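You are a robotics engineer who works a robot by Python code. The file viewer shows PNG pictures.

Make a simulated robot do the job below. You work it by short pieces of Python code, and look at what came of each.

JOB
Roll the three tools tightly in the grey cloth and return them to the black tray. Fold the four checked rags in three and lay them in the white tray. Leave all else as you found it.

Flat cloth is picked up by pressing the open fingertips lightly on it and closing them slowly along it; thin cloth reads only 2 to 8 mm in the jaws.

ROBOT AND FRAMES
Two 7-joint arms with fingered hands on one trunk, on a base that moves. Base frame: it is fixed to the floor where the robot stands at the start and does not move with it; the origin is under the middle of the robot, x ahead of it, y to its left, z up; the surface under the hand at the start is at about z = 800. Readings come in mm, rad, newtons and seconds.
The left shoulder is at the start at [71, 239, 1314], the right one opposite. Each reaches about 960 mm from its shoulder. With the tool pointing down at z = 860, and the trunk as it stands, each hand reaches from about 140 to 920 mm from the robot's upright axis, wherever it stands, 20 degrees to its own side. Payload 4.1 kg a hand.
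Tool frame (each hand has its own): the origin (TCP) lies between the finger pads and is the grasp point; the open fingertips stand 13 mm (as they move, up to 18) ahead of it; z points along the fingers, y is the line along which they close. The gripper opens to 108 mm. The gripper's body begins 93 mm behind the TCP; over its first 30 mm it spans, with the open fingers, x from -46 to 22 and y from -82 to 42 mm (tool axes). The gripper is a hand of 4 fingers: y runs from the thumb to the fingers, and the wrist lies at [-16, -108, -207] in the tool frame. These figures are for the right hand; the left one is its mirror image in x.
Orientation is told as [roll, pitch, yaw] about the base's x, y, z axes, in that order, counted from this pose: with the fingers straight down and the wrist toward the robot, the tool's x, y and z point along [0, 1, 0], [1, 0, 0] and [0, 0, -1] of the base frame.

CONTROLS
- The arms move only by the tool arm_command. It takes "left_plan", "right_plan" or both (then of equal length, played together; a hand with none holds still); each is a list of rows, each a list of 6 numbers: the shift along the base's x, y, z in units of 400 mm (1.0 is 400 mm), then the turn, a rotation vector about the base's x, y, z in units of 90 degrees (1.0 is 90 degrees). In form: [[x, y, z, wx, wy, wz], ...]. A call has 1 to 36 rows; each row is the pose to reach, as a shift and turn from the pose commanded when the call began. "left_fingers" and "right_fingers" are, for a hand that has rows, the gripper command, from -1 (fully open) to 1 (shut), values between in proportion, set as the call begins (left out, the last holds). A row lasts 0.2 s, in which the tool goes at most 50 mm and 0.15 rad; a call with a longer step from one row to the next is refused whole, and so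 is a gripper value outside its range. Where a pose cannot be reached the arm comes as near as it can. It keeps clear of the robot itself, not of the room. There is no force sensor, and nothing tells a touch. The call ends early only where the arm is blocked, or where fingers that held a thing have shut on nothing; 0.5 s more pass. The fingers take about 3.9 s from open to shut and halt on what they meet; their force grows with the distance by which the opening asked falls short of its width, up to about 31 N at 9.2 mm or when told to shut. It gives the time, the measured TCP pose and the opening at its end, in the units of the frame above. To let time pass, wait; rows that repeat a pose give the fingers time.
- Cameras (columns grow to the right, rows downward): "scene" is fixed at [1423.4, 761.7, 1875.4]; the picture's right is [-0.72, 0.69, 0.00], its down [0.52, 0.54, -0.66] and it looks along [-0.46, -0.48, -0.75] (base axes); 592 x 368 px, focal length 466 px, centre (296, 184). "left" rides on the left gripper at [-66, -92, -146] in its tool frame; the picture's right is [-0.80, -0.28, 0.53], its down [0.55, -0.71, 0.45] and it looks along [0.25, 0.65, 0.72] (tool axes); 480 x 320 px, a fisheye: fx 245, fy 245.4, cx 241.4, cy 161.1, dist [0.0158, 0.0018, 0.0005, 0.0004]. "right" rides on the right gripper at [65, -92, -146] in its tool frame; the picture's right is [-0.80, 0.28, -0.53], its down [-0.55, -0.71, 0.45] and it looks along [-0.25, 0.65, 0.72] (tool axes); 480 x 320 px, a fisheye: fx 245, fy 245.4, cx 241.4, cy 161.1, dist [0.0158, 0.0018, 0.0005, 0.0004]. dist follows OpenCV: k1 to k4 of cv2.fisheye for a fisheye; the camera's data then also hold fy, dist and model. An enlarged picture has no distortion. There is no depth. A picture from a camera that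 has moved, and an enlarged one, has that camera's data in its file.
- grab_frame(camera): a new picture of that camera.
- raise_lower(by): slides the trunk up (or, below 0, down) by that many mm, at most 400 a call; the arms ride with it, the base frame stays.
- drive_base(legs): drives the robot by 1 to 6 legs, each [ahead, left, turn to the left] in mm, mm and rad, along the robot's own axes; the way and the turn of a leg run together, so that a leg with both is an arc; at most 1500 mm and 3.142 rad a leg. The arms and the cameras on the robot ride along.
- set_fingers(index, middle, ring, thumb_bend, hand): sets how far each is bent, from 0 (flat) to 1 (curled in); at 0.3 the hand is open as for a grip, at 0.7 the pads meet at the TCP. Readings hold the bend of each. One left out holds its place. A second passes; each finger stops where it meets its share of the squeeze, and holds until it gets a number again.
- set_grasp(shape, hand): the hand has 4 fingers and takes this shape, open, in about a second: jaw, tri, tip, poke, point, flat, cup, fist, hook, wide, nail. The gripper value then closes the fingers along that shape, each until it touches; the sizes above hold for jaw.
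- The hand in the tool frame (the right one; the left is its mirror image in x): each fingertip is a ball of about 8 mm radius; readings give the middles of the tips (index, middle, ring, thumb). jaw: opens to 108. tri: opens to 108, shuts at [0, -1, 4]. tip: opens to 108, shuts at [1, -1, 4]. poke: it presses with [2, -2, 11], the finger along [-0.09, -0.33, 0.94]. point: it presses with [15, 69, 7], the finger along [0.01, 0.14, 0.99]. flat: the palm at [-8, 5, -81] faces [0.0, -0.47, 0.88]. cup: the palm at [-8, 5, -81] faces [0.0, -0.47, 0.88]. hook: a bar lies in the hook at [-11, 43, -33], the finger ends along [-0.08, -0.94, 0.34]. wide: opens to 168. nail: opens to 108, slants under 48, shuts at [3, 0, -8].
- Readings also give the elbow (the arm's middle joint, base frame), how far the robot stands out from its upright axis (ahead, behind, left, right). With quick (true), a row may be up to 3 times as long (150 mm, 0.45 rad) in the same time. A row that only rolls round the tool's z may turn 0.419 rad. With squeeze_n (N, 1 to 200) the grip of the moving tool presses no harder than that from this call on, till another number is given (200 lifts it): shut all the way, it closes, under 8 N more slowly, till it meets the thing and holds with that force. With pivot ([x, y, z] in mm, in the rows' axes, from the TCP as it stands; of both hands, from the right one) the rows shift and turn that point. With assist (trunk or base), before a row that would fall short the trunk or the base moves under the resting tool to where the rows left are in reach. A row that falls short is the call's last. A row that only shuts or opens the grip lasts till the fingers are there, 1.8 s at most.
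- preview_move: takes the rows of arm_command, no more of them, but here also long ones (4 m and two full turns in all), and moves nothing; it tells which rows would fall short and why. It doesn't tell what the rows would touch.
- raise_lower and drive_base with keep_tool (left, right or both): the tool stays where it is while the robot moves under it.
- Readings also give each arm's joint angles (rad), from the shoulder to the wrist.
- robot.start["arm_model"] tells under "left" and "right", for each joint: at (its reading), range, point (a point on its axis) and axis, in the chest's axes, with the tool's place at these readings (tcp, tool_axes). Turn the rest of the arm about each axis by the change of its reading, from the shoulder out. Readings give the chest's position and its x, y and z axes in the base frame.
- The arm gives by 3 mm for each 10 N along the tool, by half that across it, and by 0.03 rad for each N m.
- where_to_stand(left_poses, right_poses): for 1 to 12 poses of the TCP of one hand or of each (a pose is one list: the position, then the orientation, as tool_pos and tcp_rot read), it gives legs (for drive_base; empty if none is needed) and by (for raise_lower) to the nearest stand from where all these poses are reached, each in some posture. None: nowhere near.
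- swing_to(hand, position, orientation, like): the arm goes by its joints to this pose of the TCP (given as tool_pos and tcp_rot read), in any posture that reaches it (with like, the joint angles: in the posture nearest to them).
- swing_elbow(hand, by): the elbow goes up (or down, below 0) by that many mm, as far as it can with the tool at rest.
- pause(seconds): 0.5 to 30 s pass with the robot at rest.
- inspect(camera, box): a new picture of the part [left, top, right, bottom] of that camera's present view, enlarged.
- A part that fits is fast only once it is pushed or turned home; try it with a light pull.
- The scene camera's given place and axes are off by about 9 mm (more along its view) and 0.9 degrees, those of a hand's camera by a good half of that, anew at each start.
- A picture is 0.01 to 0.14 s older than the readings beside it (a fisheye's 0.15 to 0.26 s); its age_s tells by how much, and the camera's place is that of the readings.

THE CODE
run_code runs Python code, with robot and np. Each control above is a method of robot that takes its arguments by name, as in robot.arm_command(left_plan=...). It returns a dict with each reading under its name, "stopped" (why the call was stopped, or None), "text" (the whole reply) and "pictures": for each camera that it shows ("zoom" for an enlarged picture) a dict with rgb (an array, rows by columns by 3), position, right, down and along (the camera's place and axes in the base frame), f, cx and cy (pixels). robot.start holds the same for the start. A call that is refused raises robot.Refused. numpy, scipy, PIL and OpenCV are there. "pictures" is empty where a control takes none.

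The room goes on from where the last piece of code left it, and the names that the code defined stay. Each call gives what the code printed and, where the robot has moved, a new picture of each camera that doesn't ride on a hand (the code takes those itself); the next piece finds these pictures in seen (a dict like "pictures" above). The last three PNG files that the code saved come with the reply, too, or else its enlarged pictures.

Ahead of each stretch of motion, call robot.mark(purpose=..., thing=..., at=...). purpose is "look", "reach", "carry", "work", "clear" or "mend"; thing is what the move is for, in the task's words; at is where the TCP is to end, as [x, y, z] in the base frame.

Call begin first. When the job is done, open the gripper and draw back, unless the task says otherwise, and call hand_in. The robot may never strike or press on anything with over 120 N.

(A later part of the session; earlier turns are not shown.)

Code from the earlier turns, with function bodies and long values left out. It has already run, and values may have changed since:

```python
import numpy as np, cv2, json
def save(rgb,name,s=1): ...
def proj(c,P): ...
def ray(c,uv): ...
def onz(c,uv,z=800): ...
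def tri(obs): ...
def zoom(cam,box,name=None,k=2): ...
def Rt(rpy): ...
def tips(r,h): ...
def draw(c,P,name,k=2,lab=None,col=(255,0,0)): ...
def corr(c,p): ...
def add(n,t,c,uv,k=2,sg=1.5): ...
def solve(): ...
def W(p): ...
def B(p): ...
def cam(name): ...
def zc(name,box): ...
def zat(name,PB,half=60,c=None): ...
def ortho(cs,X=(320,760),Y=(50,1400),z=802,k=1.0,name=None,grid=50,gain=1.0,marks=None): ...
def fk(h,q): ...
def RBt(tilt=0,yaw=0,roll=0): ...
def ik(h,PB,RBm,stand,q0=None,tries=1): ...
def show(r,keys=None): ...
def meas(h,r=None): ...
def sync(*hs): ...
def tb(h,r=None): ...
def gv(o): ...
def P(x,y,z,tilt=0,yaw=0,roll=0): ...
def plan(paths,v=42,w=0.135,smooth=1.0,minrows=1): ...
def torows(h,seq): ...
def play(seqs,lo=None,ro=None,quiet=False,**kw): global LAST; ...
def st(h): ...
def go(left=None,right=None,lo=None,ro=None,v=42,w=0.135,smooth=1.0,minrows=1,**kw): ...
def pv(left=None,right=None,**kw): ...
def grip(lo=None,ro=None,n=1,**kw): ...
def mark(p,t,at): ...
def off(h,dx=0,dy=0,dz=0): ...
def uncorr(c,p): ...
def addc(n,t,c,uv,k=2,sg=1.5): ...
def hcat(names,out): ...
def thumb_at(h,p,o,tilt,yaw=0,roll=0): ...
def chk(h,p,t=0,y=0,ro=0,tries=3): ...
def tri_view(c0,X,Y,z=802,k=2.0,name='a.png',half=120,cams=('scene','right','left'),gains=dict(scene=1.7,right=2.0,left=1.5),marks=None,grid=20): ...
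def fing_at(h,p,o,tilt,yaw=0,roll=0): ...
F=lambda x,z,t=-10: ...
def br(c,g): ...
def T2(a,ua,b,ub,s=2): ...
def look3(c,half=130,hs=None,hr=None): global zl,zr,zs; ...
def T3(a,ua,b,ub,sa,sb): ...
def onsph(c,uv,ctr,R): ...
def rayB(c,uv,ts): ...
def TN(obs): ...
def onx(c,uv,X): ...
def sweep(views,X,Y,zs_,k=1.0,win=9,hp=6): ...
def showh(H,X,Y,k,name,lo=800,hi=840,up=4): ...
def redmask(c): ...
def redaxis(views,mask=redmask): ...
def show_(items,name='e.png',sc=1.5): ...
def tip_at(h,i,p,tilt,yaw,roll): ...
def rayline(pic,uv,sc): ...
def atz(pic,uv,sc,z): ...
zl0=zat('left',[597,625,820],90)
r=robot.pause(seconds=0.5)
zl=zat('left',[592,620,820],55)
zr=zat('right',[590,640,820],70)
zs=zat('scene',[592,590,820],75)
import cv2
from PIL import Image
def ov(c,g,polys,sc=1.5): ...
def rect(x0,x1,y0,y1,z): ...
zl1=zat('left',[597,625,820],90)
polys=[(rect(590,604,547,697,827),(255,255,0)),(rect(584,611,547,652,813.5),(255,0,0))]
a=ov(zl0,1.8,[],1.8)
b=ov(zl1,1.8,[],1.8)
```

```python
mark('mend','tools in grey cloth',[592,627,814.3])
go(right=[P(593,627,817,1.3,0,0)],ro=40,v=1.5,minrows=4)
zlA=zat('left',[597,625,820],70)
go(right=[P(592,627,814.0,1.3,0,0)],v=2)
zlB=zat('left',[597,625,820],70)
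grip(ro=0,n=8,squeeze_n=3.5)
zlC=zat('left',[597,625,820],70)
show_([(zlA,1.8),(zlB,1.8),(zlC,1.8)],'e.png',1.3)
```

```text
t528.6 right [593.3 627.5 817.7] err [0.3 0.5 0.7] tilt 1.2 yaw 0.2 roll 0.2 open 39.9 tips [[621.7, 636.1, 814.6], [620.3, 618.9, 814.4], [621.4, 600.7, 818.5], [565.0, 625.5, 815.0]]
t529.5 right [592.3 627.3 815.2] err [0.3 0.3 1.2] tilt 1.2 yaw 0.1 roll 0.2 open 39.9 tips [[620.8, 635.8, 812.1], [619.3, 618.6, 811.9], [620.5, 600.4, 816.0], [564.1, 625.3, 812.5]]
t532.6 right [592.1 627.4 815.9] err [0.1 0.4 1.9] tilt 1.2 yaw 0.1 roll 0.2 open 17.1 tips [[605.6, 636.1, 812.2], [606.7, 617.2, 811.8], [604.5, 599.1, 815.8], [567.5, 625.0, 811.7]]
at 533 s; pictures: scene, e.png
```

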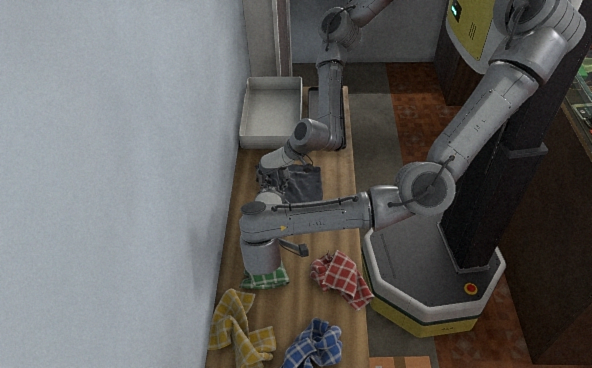

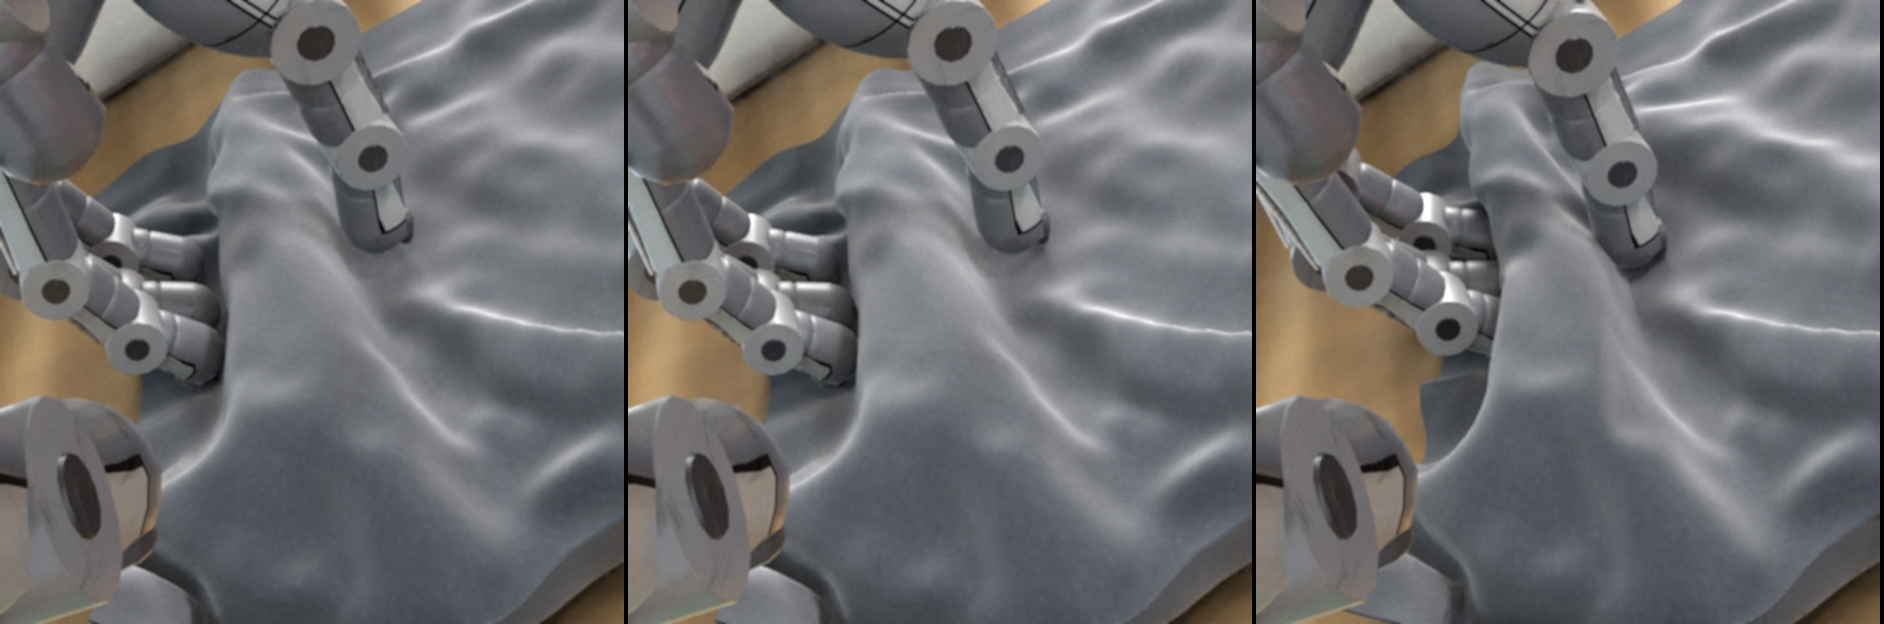

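```python
mark('work','tools in grey cloth',[588,627,880])
grip(ro=0,n=2,squeeze_n=5)
go(right=[P(592,627,830,1.3,0,0)],v=4)
go(right=[P(585,627,885,1.3,0,0)],v=10)
zl=zat('left',[585,625,860],110); zr=zat('right',[585,630,870],110)
zs=zat('scene',[580,600,850],130)
show_([(zl,1.8),(zr,2.6)],'e.png',1.5)
show_([(zs,2.0)],'a.png',2)
```

```text
t533.8 right [591.9 627.6 816.1] err [-0.1  0.6  2.1] tilt 1.2 yaw 0.2 roll 0.2 open 15.9 tips [[606.6, 636.1, 810.3], [605.7, 618.1, 811.8], [604.2, 599.5, 816.3], [567.4, 625.1, 811.9]]
t535.4 right [591.7 627.5 831. ] err [-0.3  0.5  1. ] tilt 1.2 yaw 0.2 roll 0.2 open 13.5 tips [[605.4, 636.8, 827.2], [604.3, 618.5, 825.7], [604.0, 599.4, 831.2], [569.2, 626.2, 826.6]]
t537.1 right [584.8 627.2 885.8] err [-0.2  0.2  0.8] tilt 1.2 yaw 0.1 roll 0.2 open 13.5 tips [[598.4, 636.5, 882.0], [597.3, 618.1, 880.5], [597.0, 599.1, 886.1], [562.3, 626.0, 881.4]]
at 538 s; pictures: scene, e.png, a.png
```

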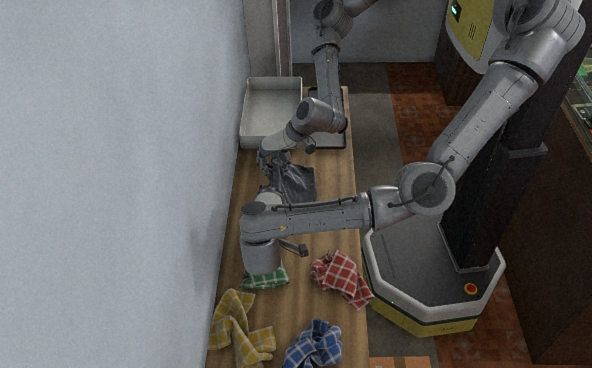

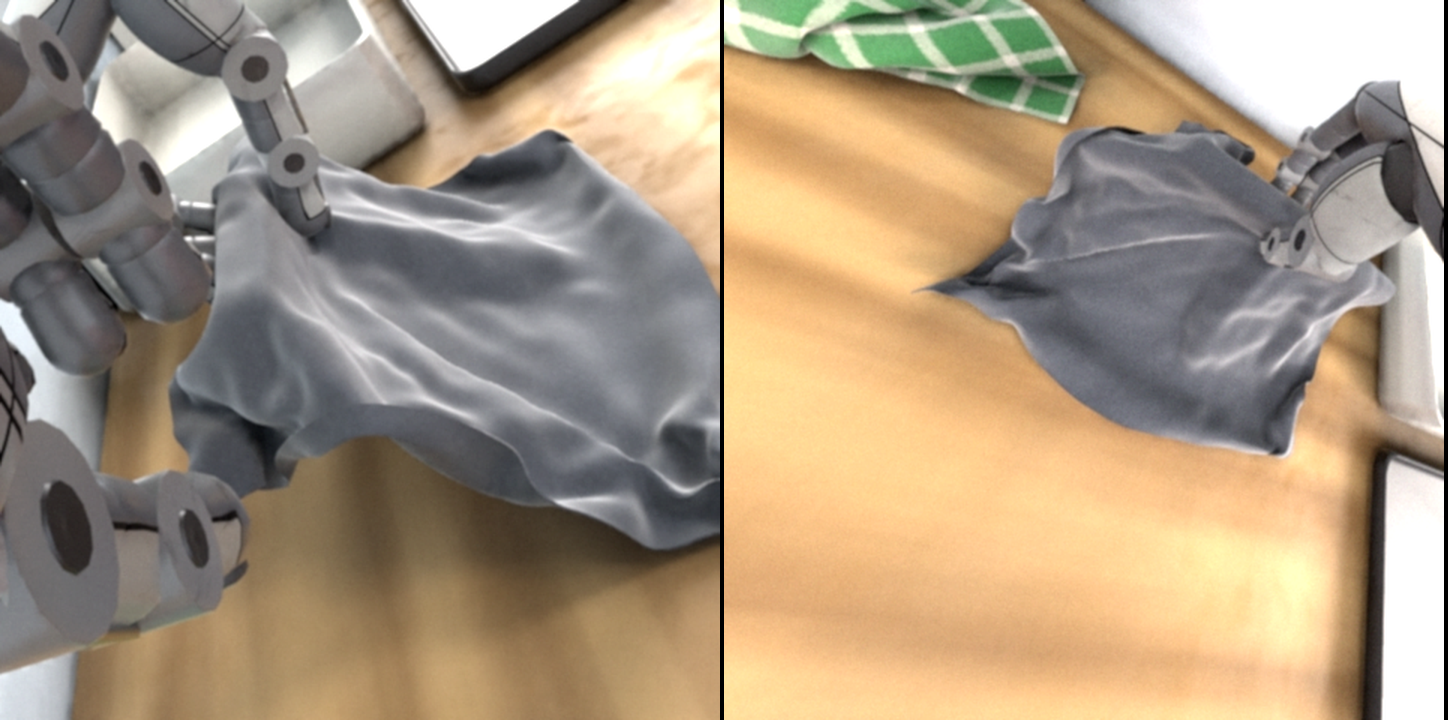

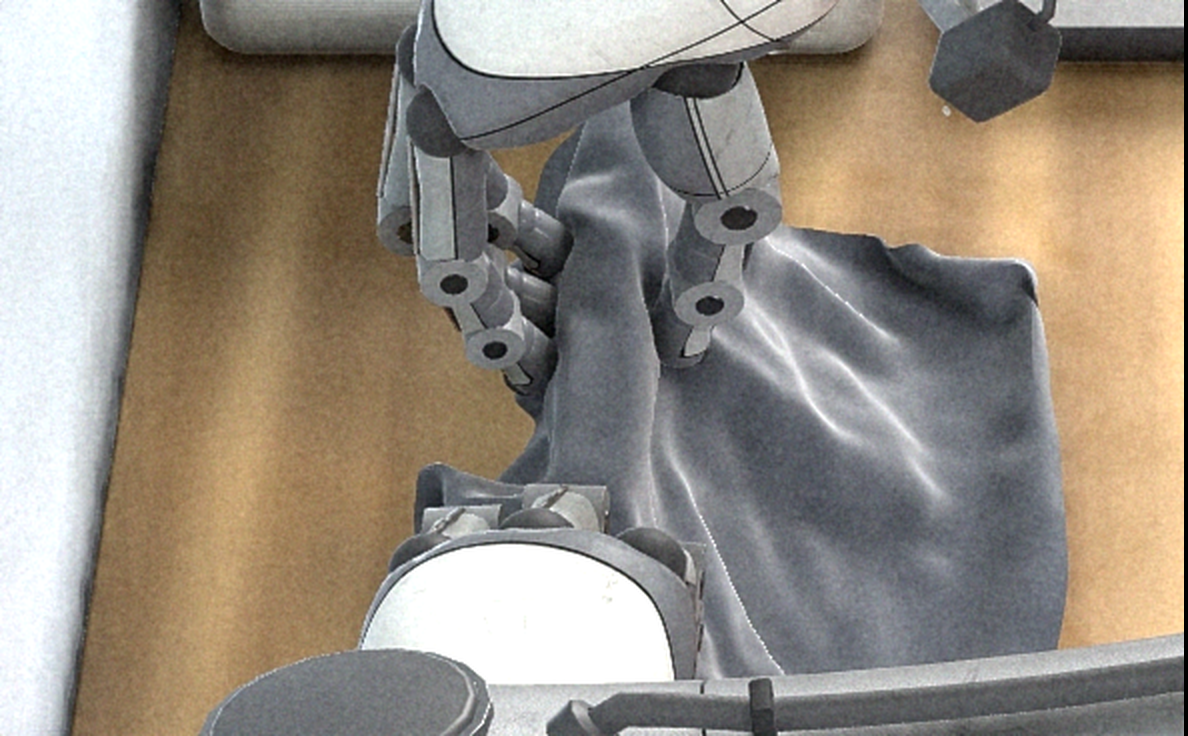

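```python
polys=[(rect(573,601,547,697,803),(255,0,0))]
zl=zat('left',[585,640,830],130)
a=ov(zl,2.2,polys,1.5); b=ov(zr,2.6,polys,1.5)
Image.fromarray(np.hstack([a,b])).save('e.png')
Image.fromarray(ov(zs,2.0,polys,2)).save('a.png')
```

```text
at 541 s; pictures: e.png, a.png
```

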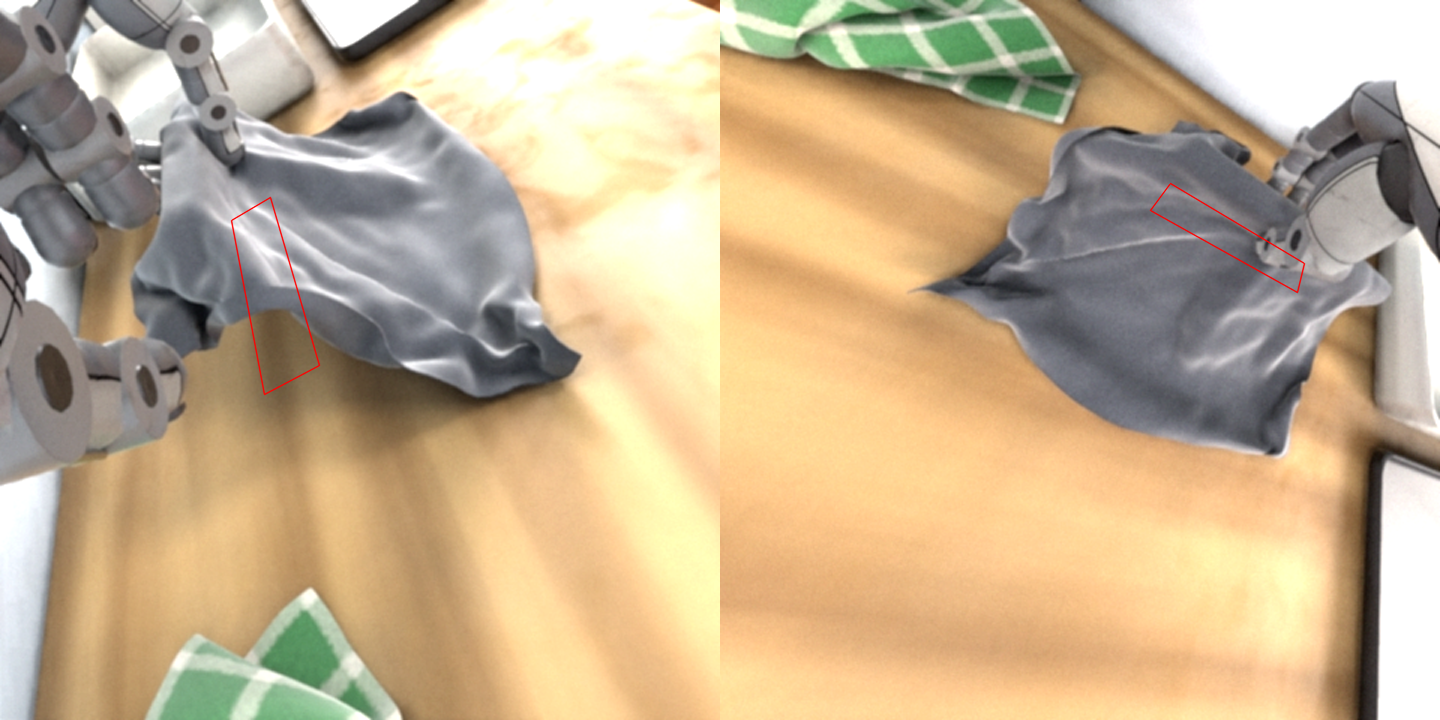

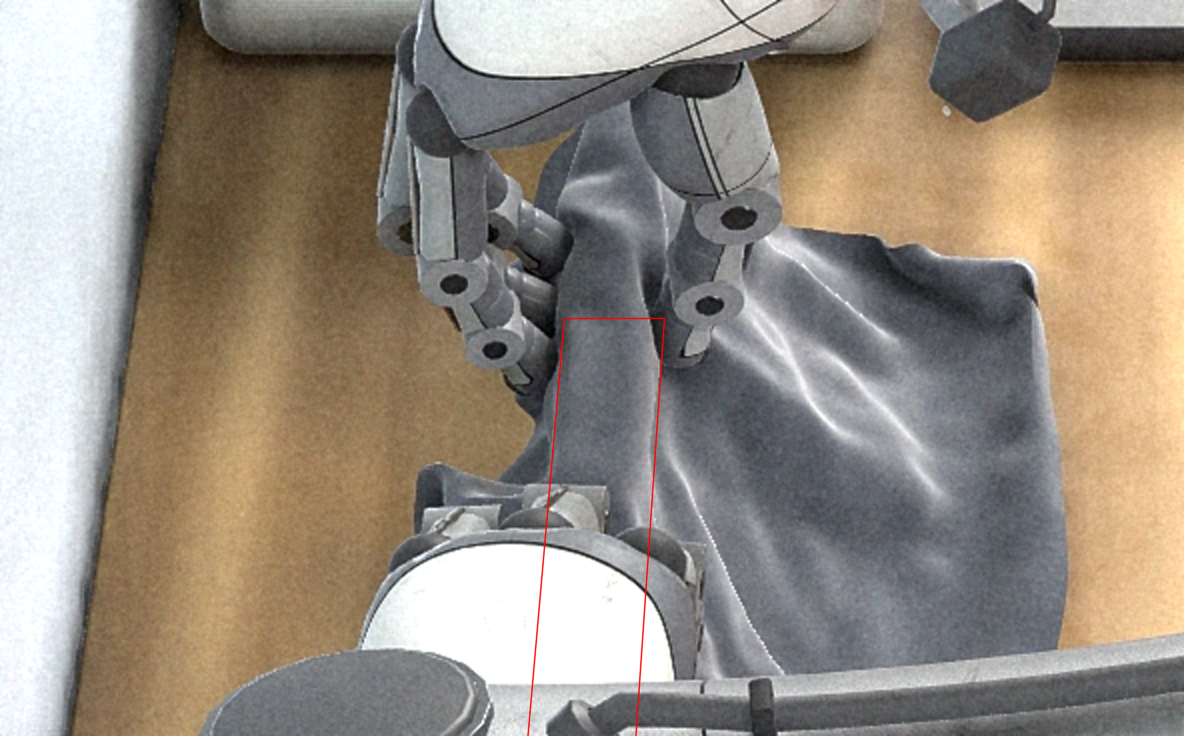

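```python
mark('work','tools in grey cloth',[622,627,985])
go(right=[P(592,627,940,1.3,0,0),P(622,627,985,1.3,0,0)],v=16)
robot.pause(seconds=0.6)
zl=zat('left',[610,625,900],140); zr=zat('right',[605,630,900],130)
zs=zat('scene',[600,600,880],150)
show_([(zl,1.8),(zr,2.6)],'e.png',1.5)
show_([(zs,2.0)],'a.png',2)
```

```text
t543.2 right [622.1 627.2 986.1] err [0.1 0.2 1.1] tilt 1.2 yaw 0.1 roll 0.2 open 13.5 tips [[635.8, 636.5, 982.3], [634.6, 618.1, 980.8], [634.3, 599.1, 986.4], [599.6, 626.0, 981.7]]
at 544 s; pictures: scene, e.png, a.png
```

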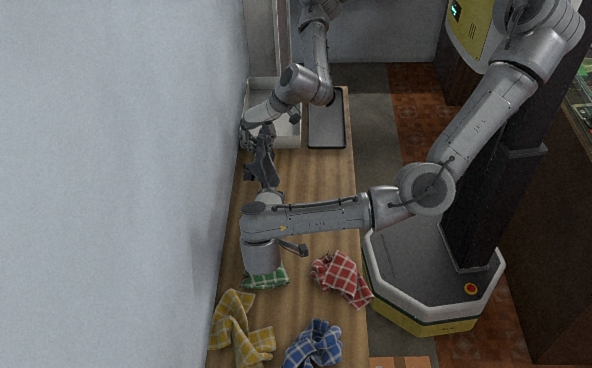

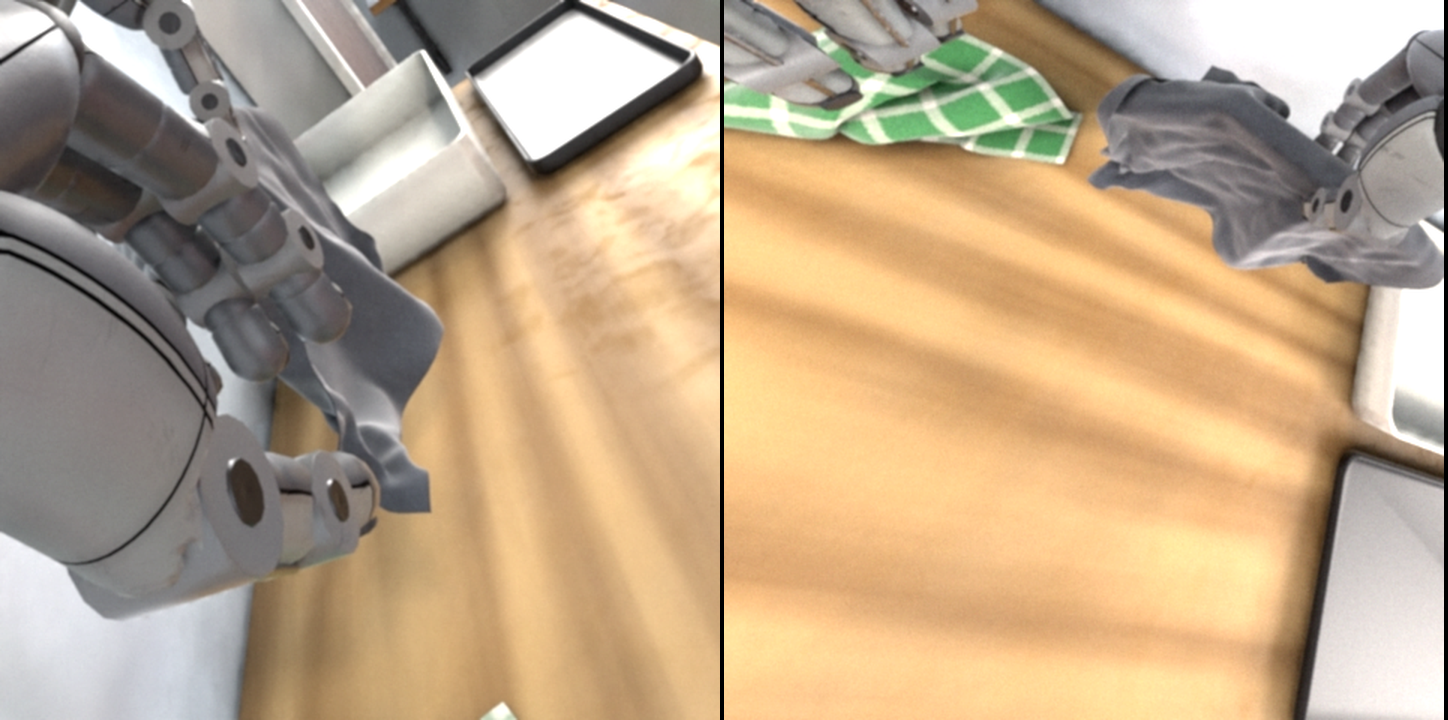

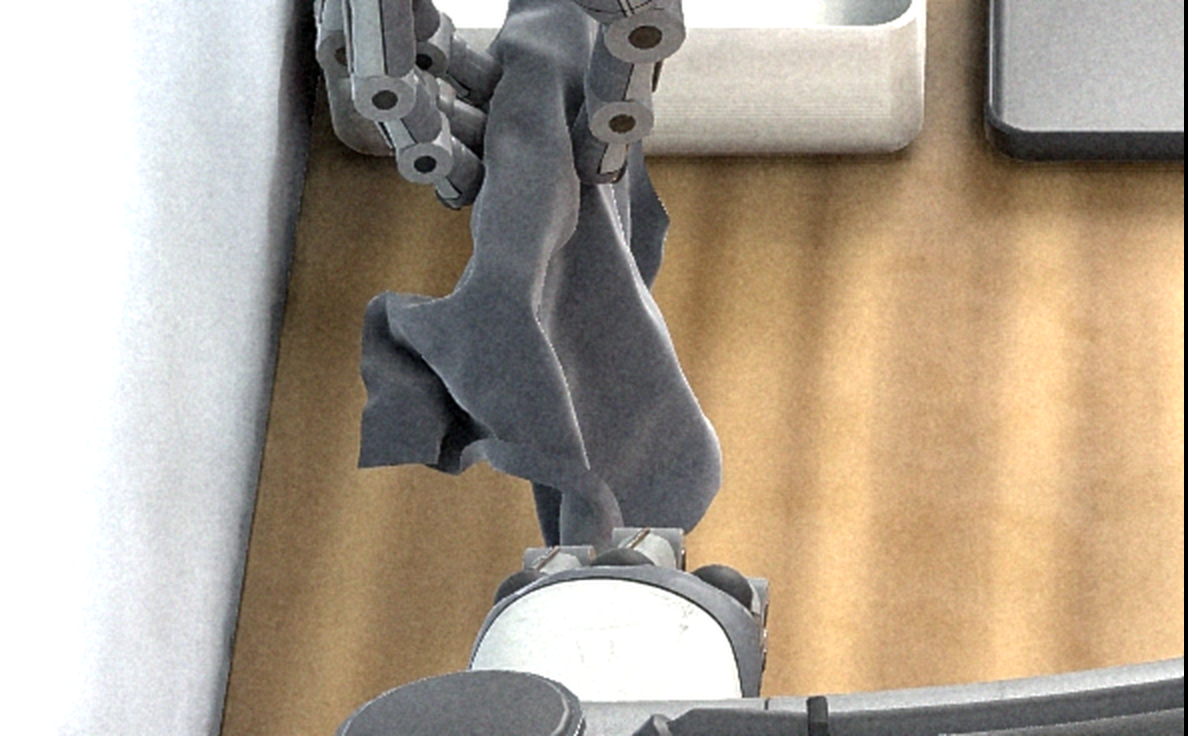

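```python
print(TN([(zl,(443,335),1.5),(zr,(1235-724,265),1.5),(zs,(720,470),2)]))
print(TN([(zl,(430,512),1.5),(zr,(1090-724,180),1.5)]))
print(TN([(zl,(378,245),1.5),(zr,(1335-724,280),1.5),(zs,(668,220),2)]))
print(TN([(zr,(1212-724,68),1.5),(zs,(360,467),2)]))
```

```text
(array([575.6, 617.8, 837.8]), array([1.9, 4.4, 4.3]))
(array([587. , 752.1, 853.5]), array([1.3, 1.3]))
(array([594.5, 531.1, 862.9]), array([2.5, 5.6, 3.1]))
(array([657.4, 722.9, 959.3]), array([0.5, 0.5]))
at 544 s; pictures: none, as the robot has not moved
```

```python
mark('work','tools in grey cloth',[484,627,818])
go(right=[P(640,627,975,1.3,0,0),P(638,627,950,1.3,0,0),P(600,627,930,1.3,0,0),P(560,627,897,1.3,0,0),P(525,627,866,1.3,0,0)],v=16)
zl=zat('left',[560,635,830],140); zr=zat('right',[560,630,830],130)
zs=zat('scene',[560,600,830],150)
show_([(zl,1.8),(zr,2.6)],'e.png',1.5)
show_([(zs,2.0)],'a.png',2)
```

```text
t547.6 right [524.9 627.3 867.3] err [-0.1  0.3  1.3] tilt 1.2 yaw 0.1 roll 0.2 open 13.5 tips [[538.6, 636.6, 863.5], [537.4, 618.2, 862.0], [537.1, 599.2, 867.6], [502.4, 626.1, 862.9]]
at 548 s; pictures: scene, e.png, a.png
```

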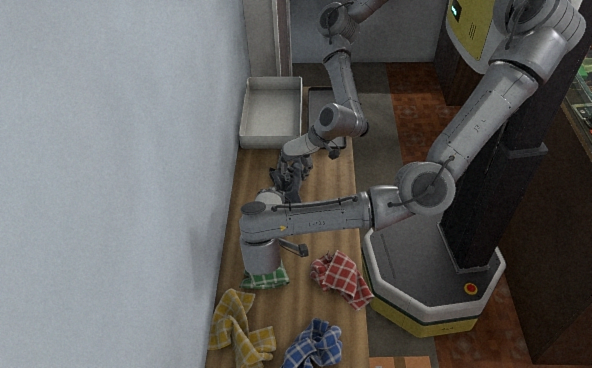

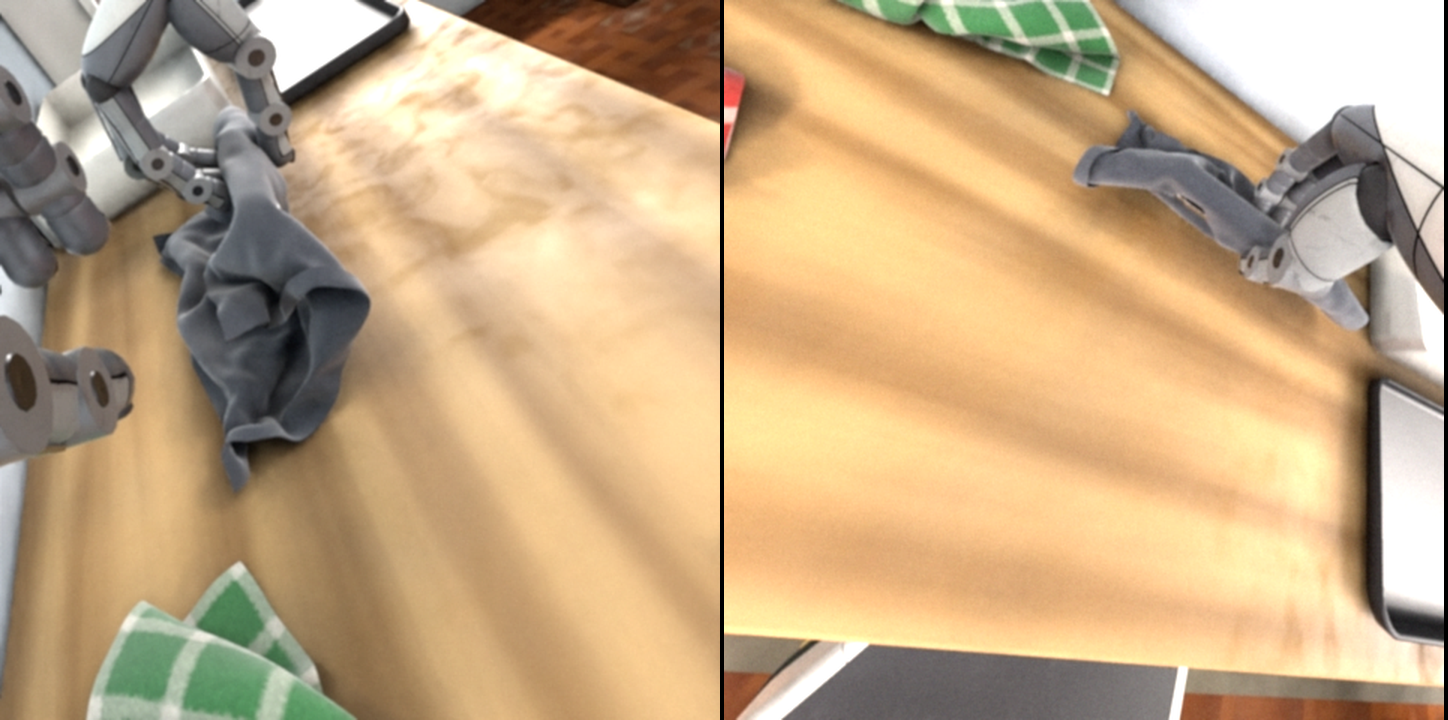

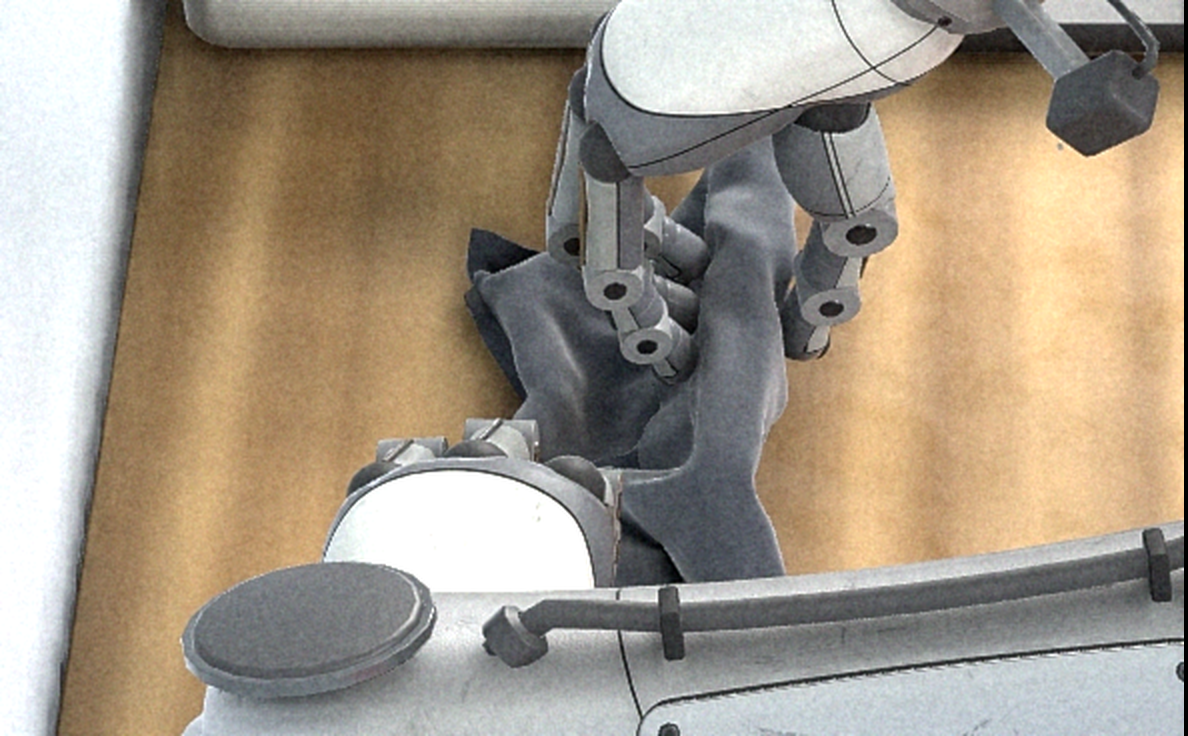

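```python
zr2=zat('right',[515,680,860],50); zl2=zat('left',[545,670,835],85)
show_([(zl2,1.8),(zr2,2.6)],'e.png',1.7)
```

```text
at 552 s; pictures: e.png
```

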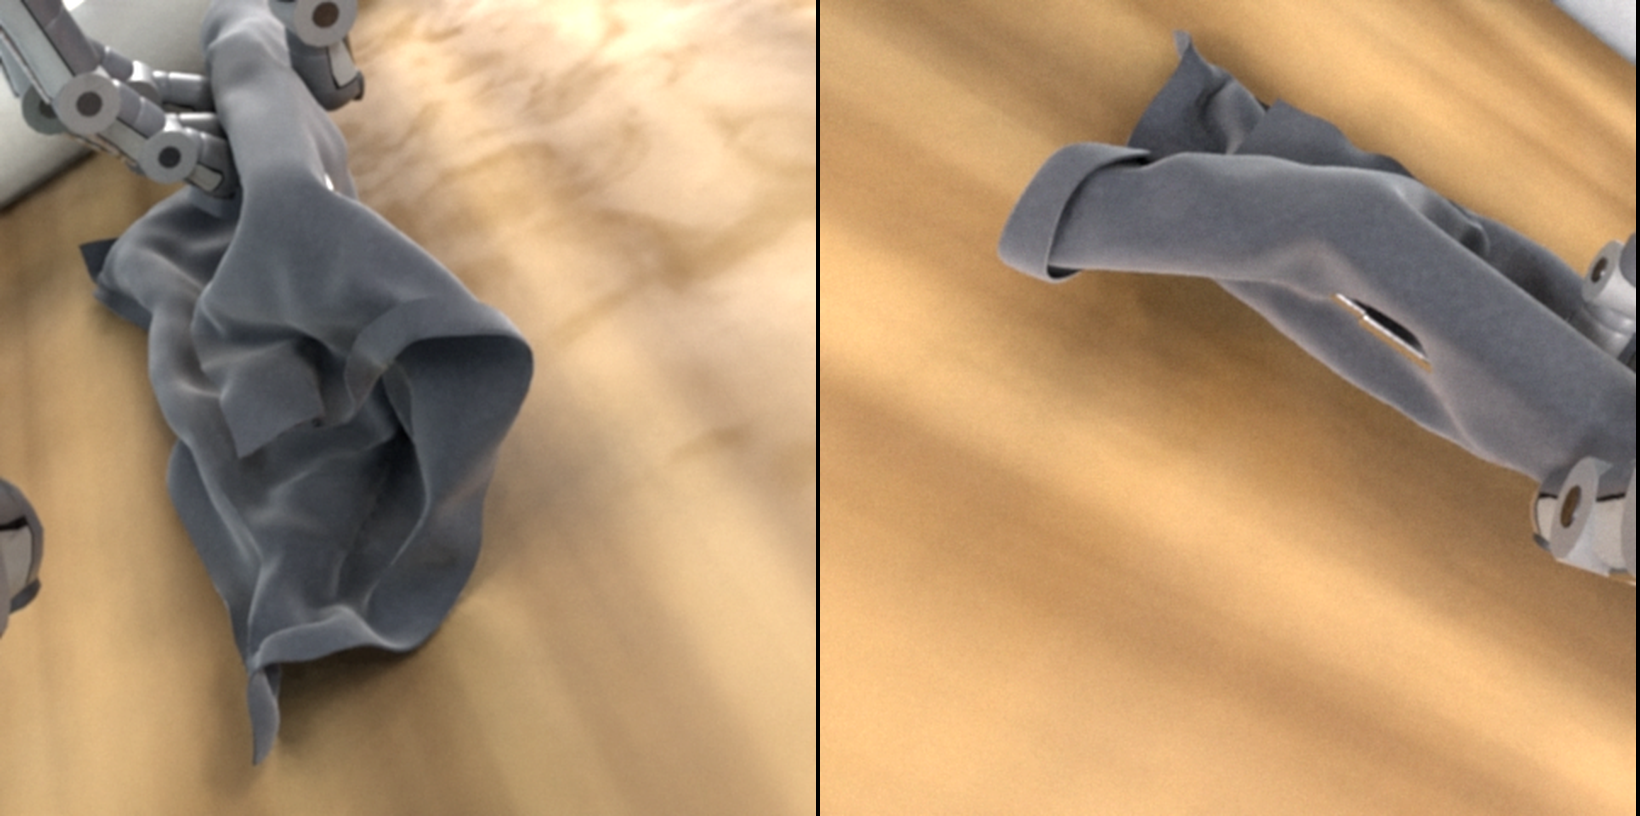

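```python
mark('work','tools in grey cloth',[462,627,838])
go(right=[P(495,627,856,1.3,0,0),P(462,627,840,1.3,0,0)],v=14)
zl=zat('left',[510,635,815],120); zr=zat('right',[500,640,830],110)
zs=zat('scene',[510,590,820],130)
show_([(zl,1.8),(zr,2.6)],'e.png',1.7)
show_([(zs,2.0)],'a.png',2)
```

```text
t553.2 right [462.  627.1 841. ] err [-0.   0.1  1. ] tilt 1.3 yaw 0.1 roll 0.2 open 13.5 tips [[475.6, 636.5, 837.2], [474.5, 618.1, 835.8], [474.2, 599.0, 841.3], [439.5, 625.9, 836.6]]
at 554 s; pictures: scene, e.png, a.png
```

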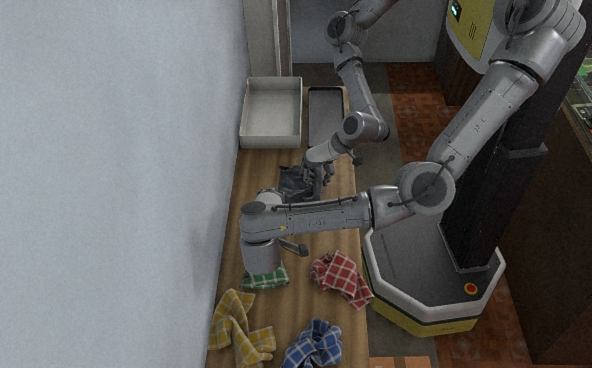

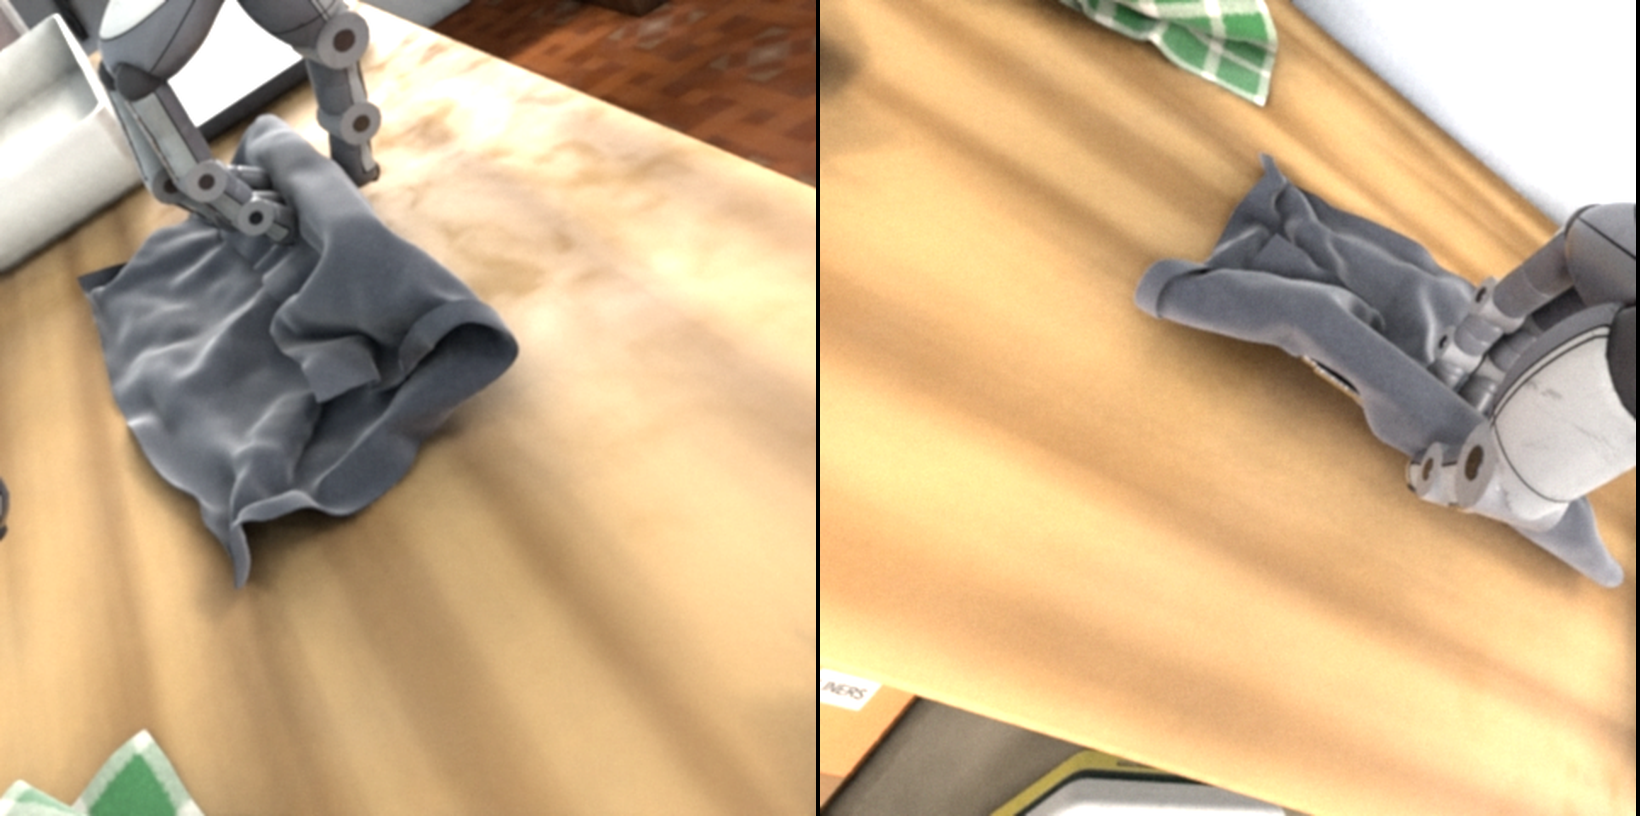

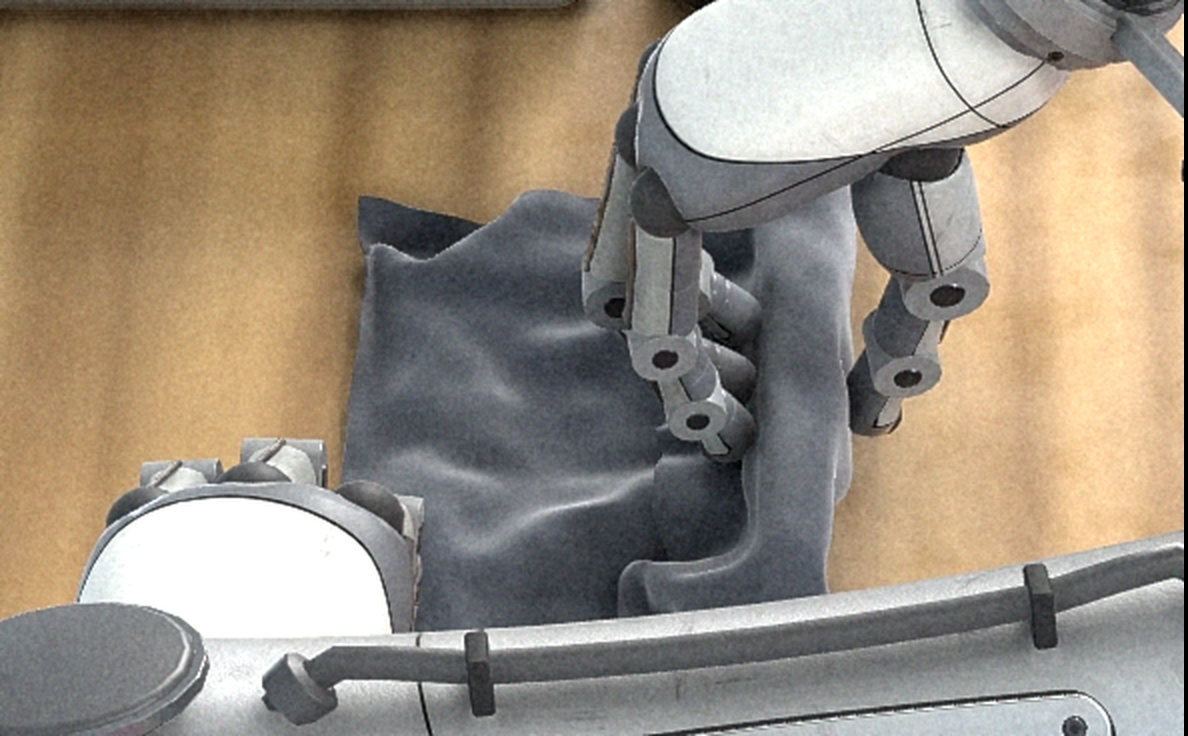

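```python
mark('work','tools in grey cloth',[455,627,818])
go(right=[P(456,627,826,1.3,0,0),P(455,627,818,1.3,0,0)],v=6)
zlA=zat('left',[490,635,815],110)
mark('clear','tools in grey cloth',[470,600,890])
go(right=[P(452,627,818,1.3,0,0)],ro=42,v=1,minrows=5)
zlB=zat('left',[490,635,815],110)
go(right=[P(452,627,850,1.3,0,0),P(500,590,885,1.3,0,0)],v=22)
zl=zat('left',[500,635,815],120); zr=zat('right',[500,640,815],130)
show_([(zlA,1.8),(zlB,1.8)],'b.png',1.3)
show_([(zl,1.8),(zr,2.6)],'e.png',1.7)
tri_view([510,630],(410,620),(490,790),z=803,k=2.6,half=160,cams=('scene',))
```

```text
t555.2 right [454.7 626.9 819.2] err [-0.3 -0.1  1.2] tilt 1.2 yaw 0.1 roll 0.2 open 13.5 tips [[468.4, 636.2, 815.4], [467.3, 617.8, 813.9], [467.0, 598.8, 819.4], [432.2, 625.6, 814.8]]
t557.2 right [452.2 627.  819.6] err [ 0.2 -0.   1.6] tilt 1.2 yaw 0.1 roll 0.3 open 42.9 tips [[481.7, 634.8, 814.6], [481.4, 617.0, 815.6], [481.0, 599.5, 819.8], [422.1, 625.4, 816.2]]
t558.8 right [500.1 589.9 886.4] err [ 0.1 -0.1  1.4] tilt 1.2 yaw 0.1 roll 0.3 open 42.9 tips [[529.6, 597.6, 881.4], [529.3, 579.8, 882.4], [528.9, 562.4, 886.6], [469.9, 588.2, 883.0]]
at 559 s; pictures: scene, b.png, e.png, a.png
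```

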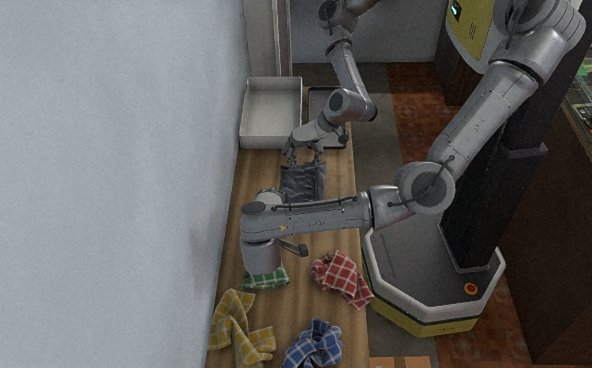

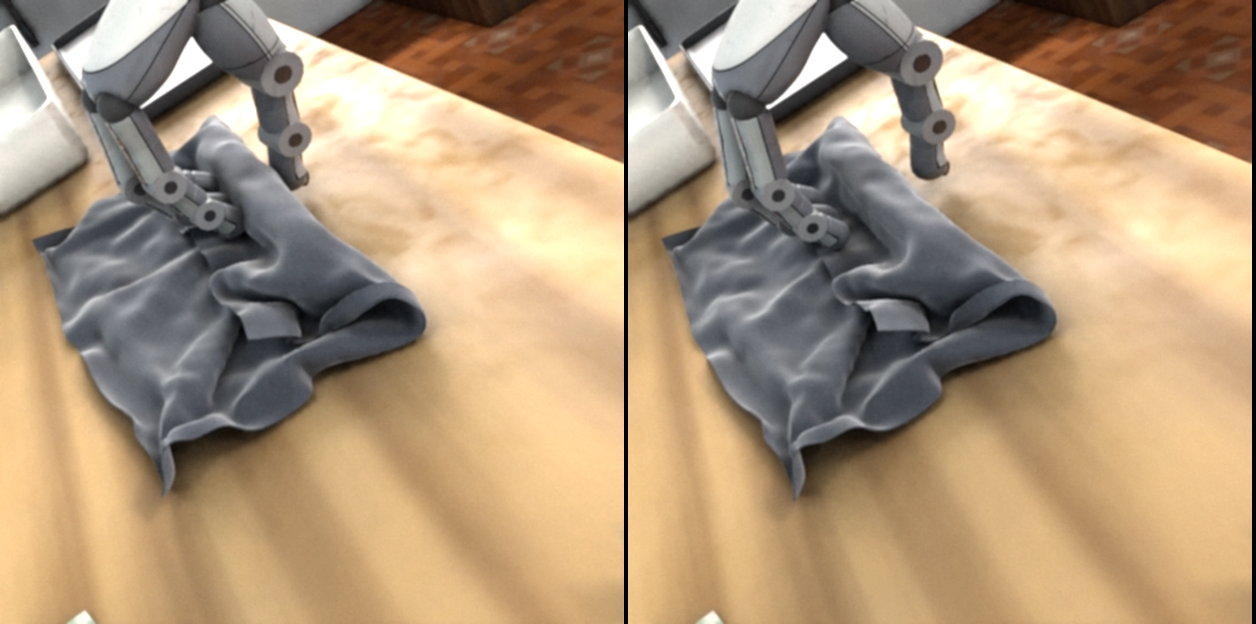

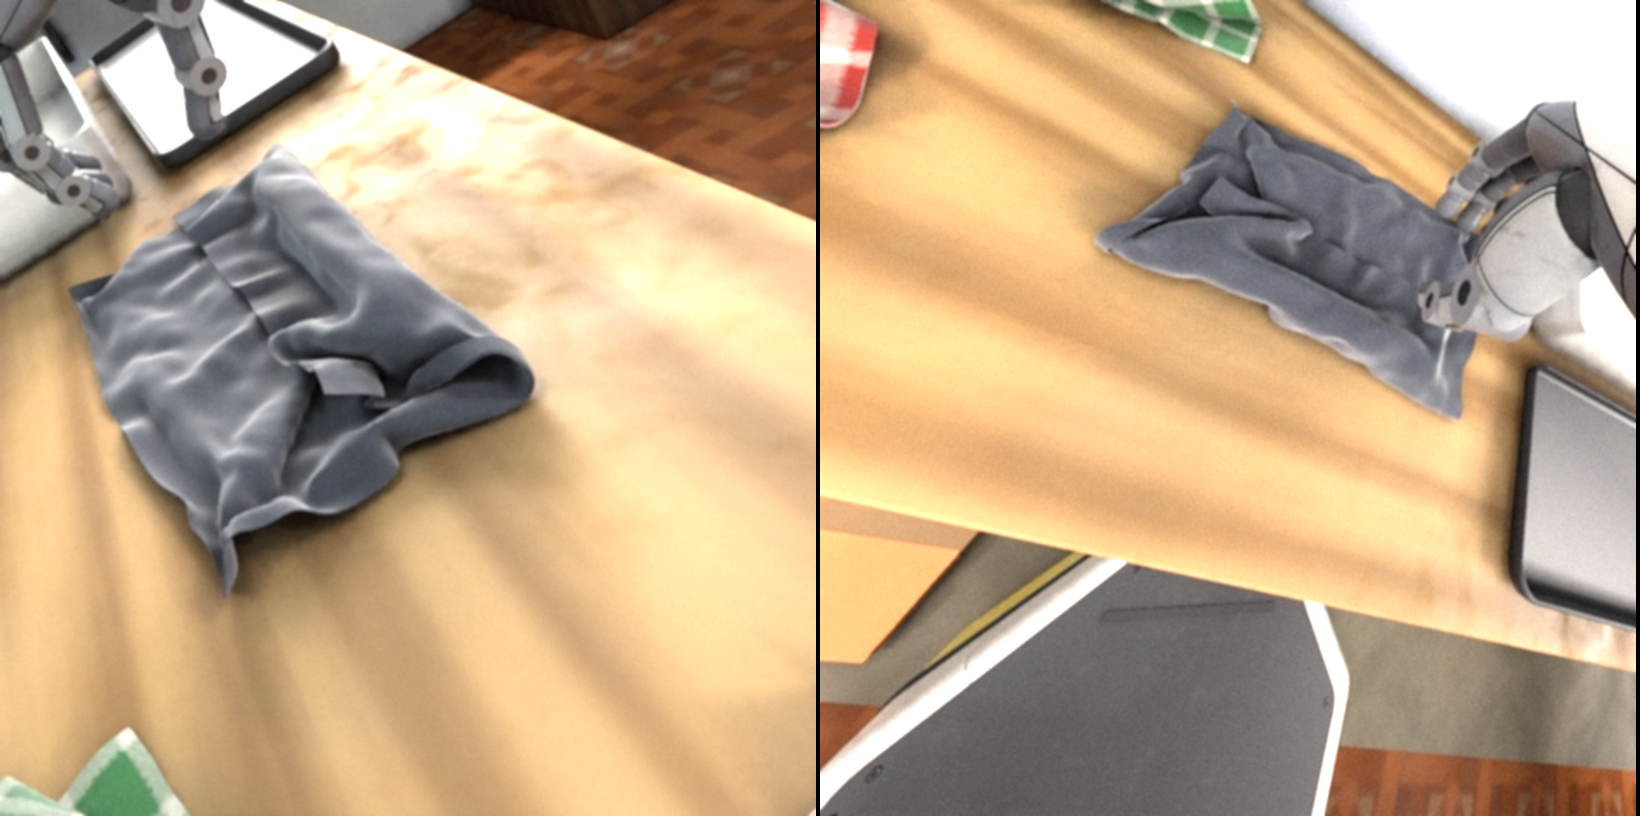

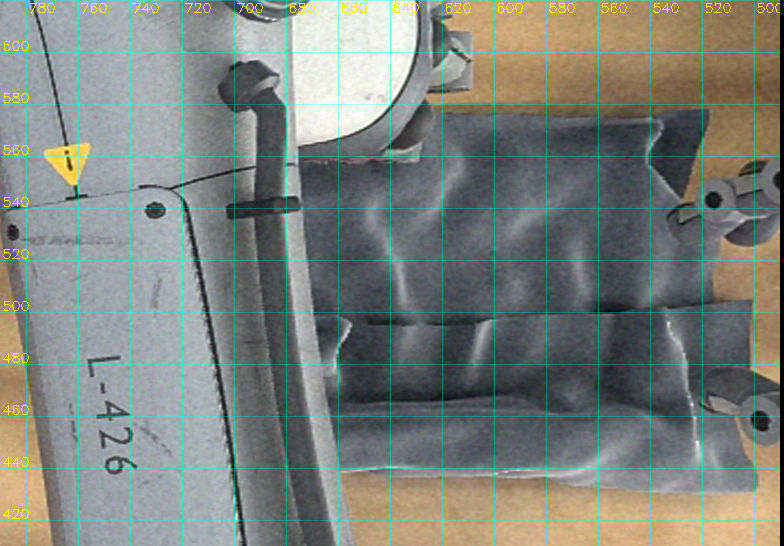

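```python
zl1=zat('left',[555,725,808],45); zr1=zat('right',[555,725,808],50)
zl2=zat('left',[555,550,808],45); zs2=zat('scene',[555,550,808],50)
show_([(zl1,1.8),(zr1,2.6)],'e.png',1.5)
show_([(zl2,1.8)],'b.png',1.5)
ortho([zl],(410,620),(490,790),z=804,k=3.0,name='a.png',grid=20,gain=1.8)
```

```text
at 559 s; pictures: e.png, b.png, a.png
```

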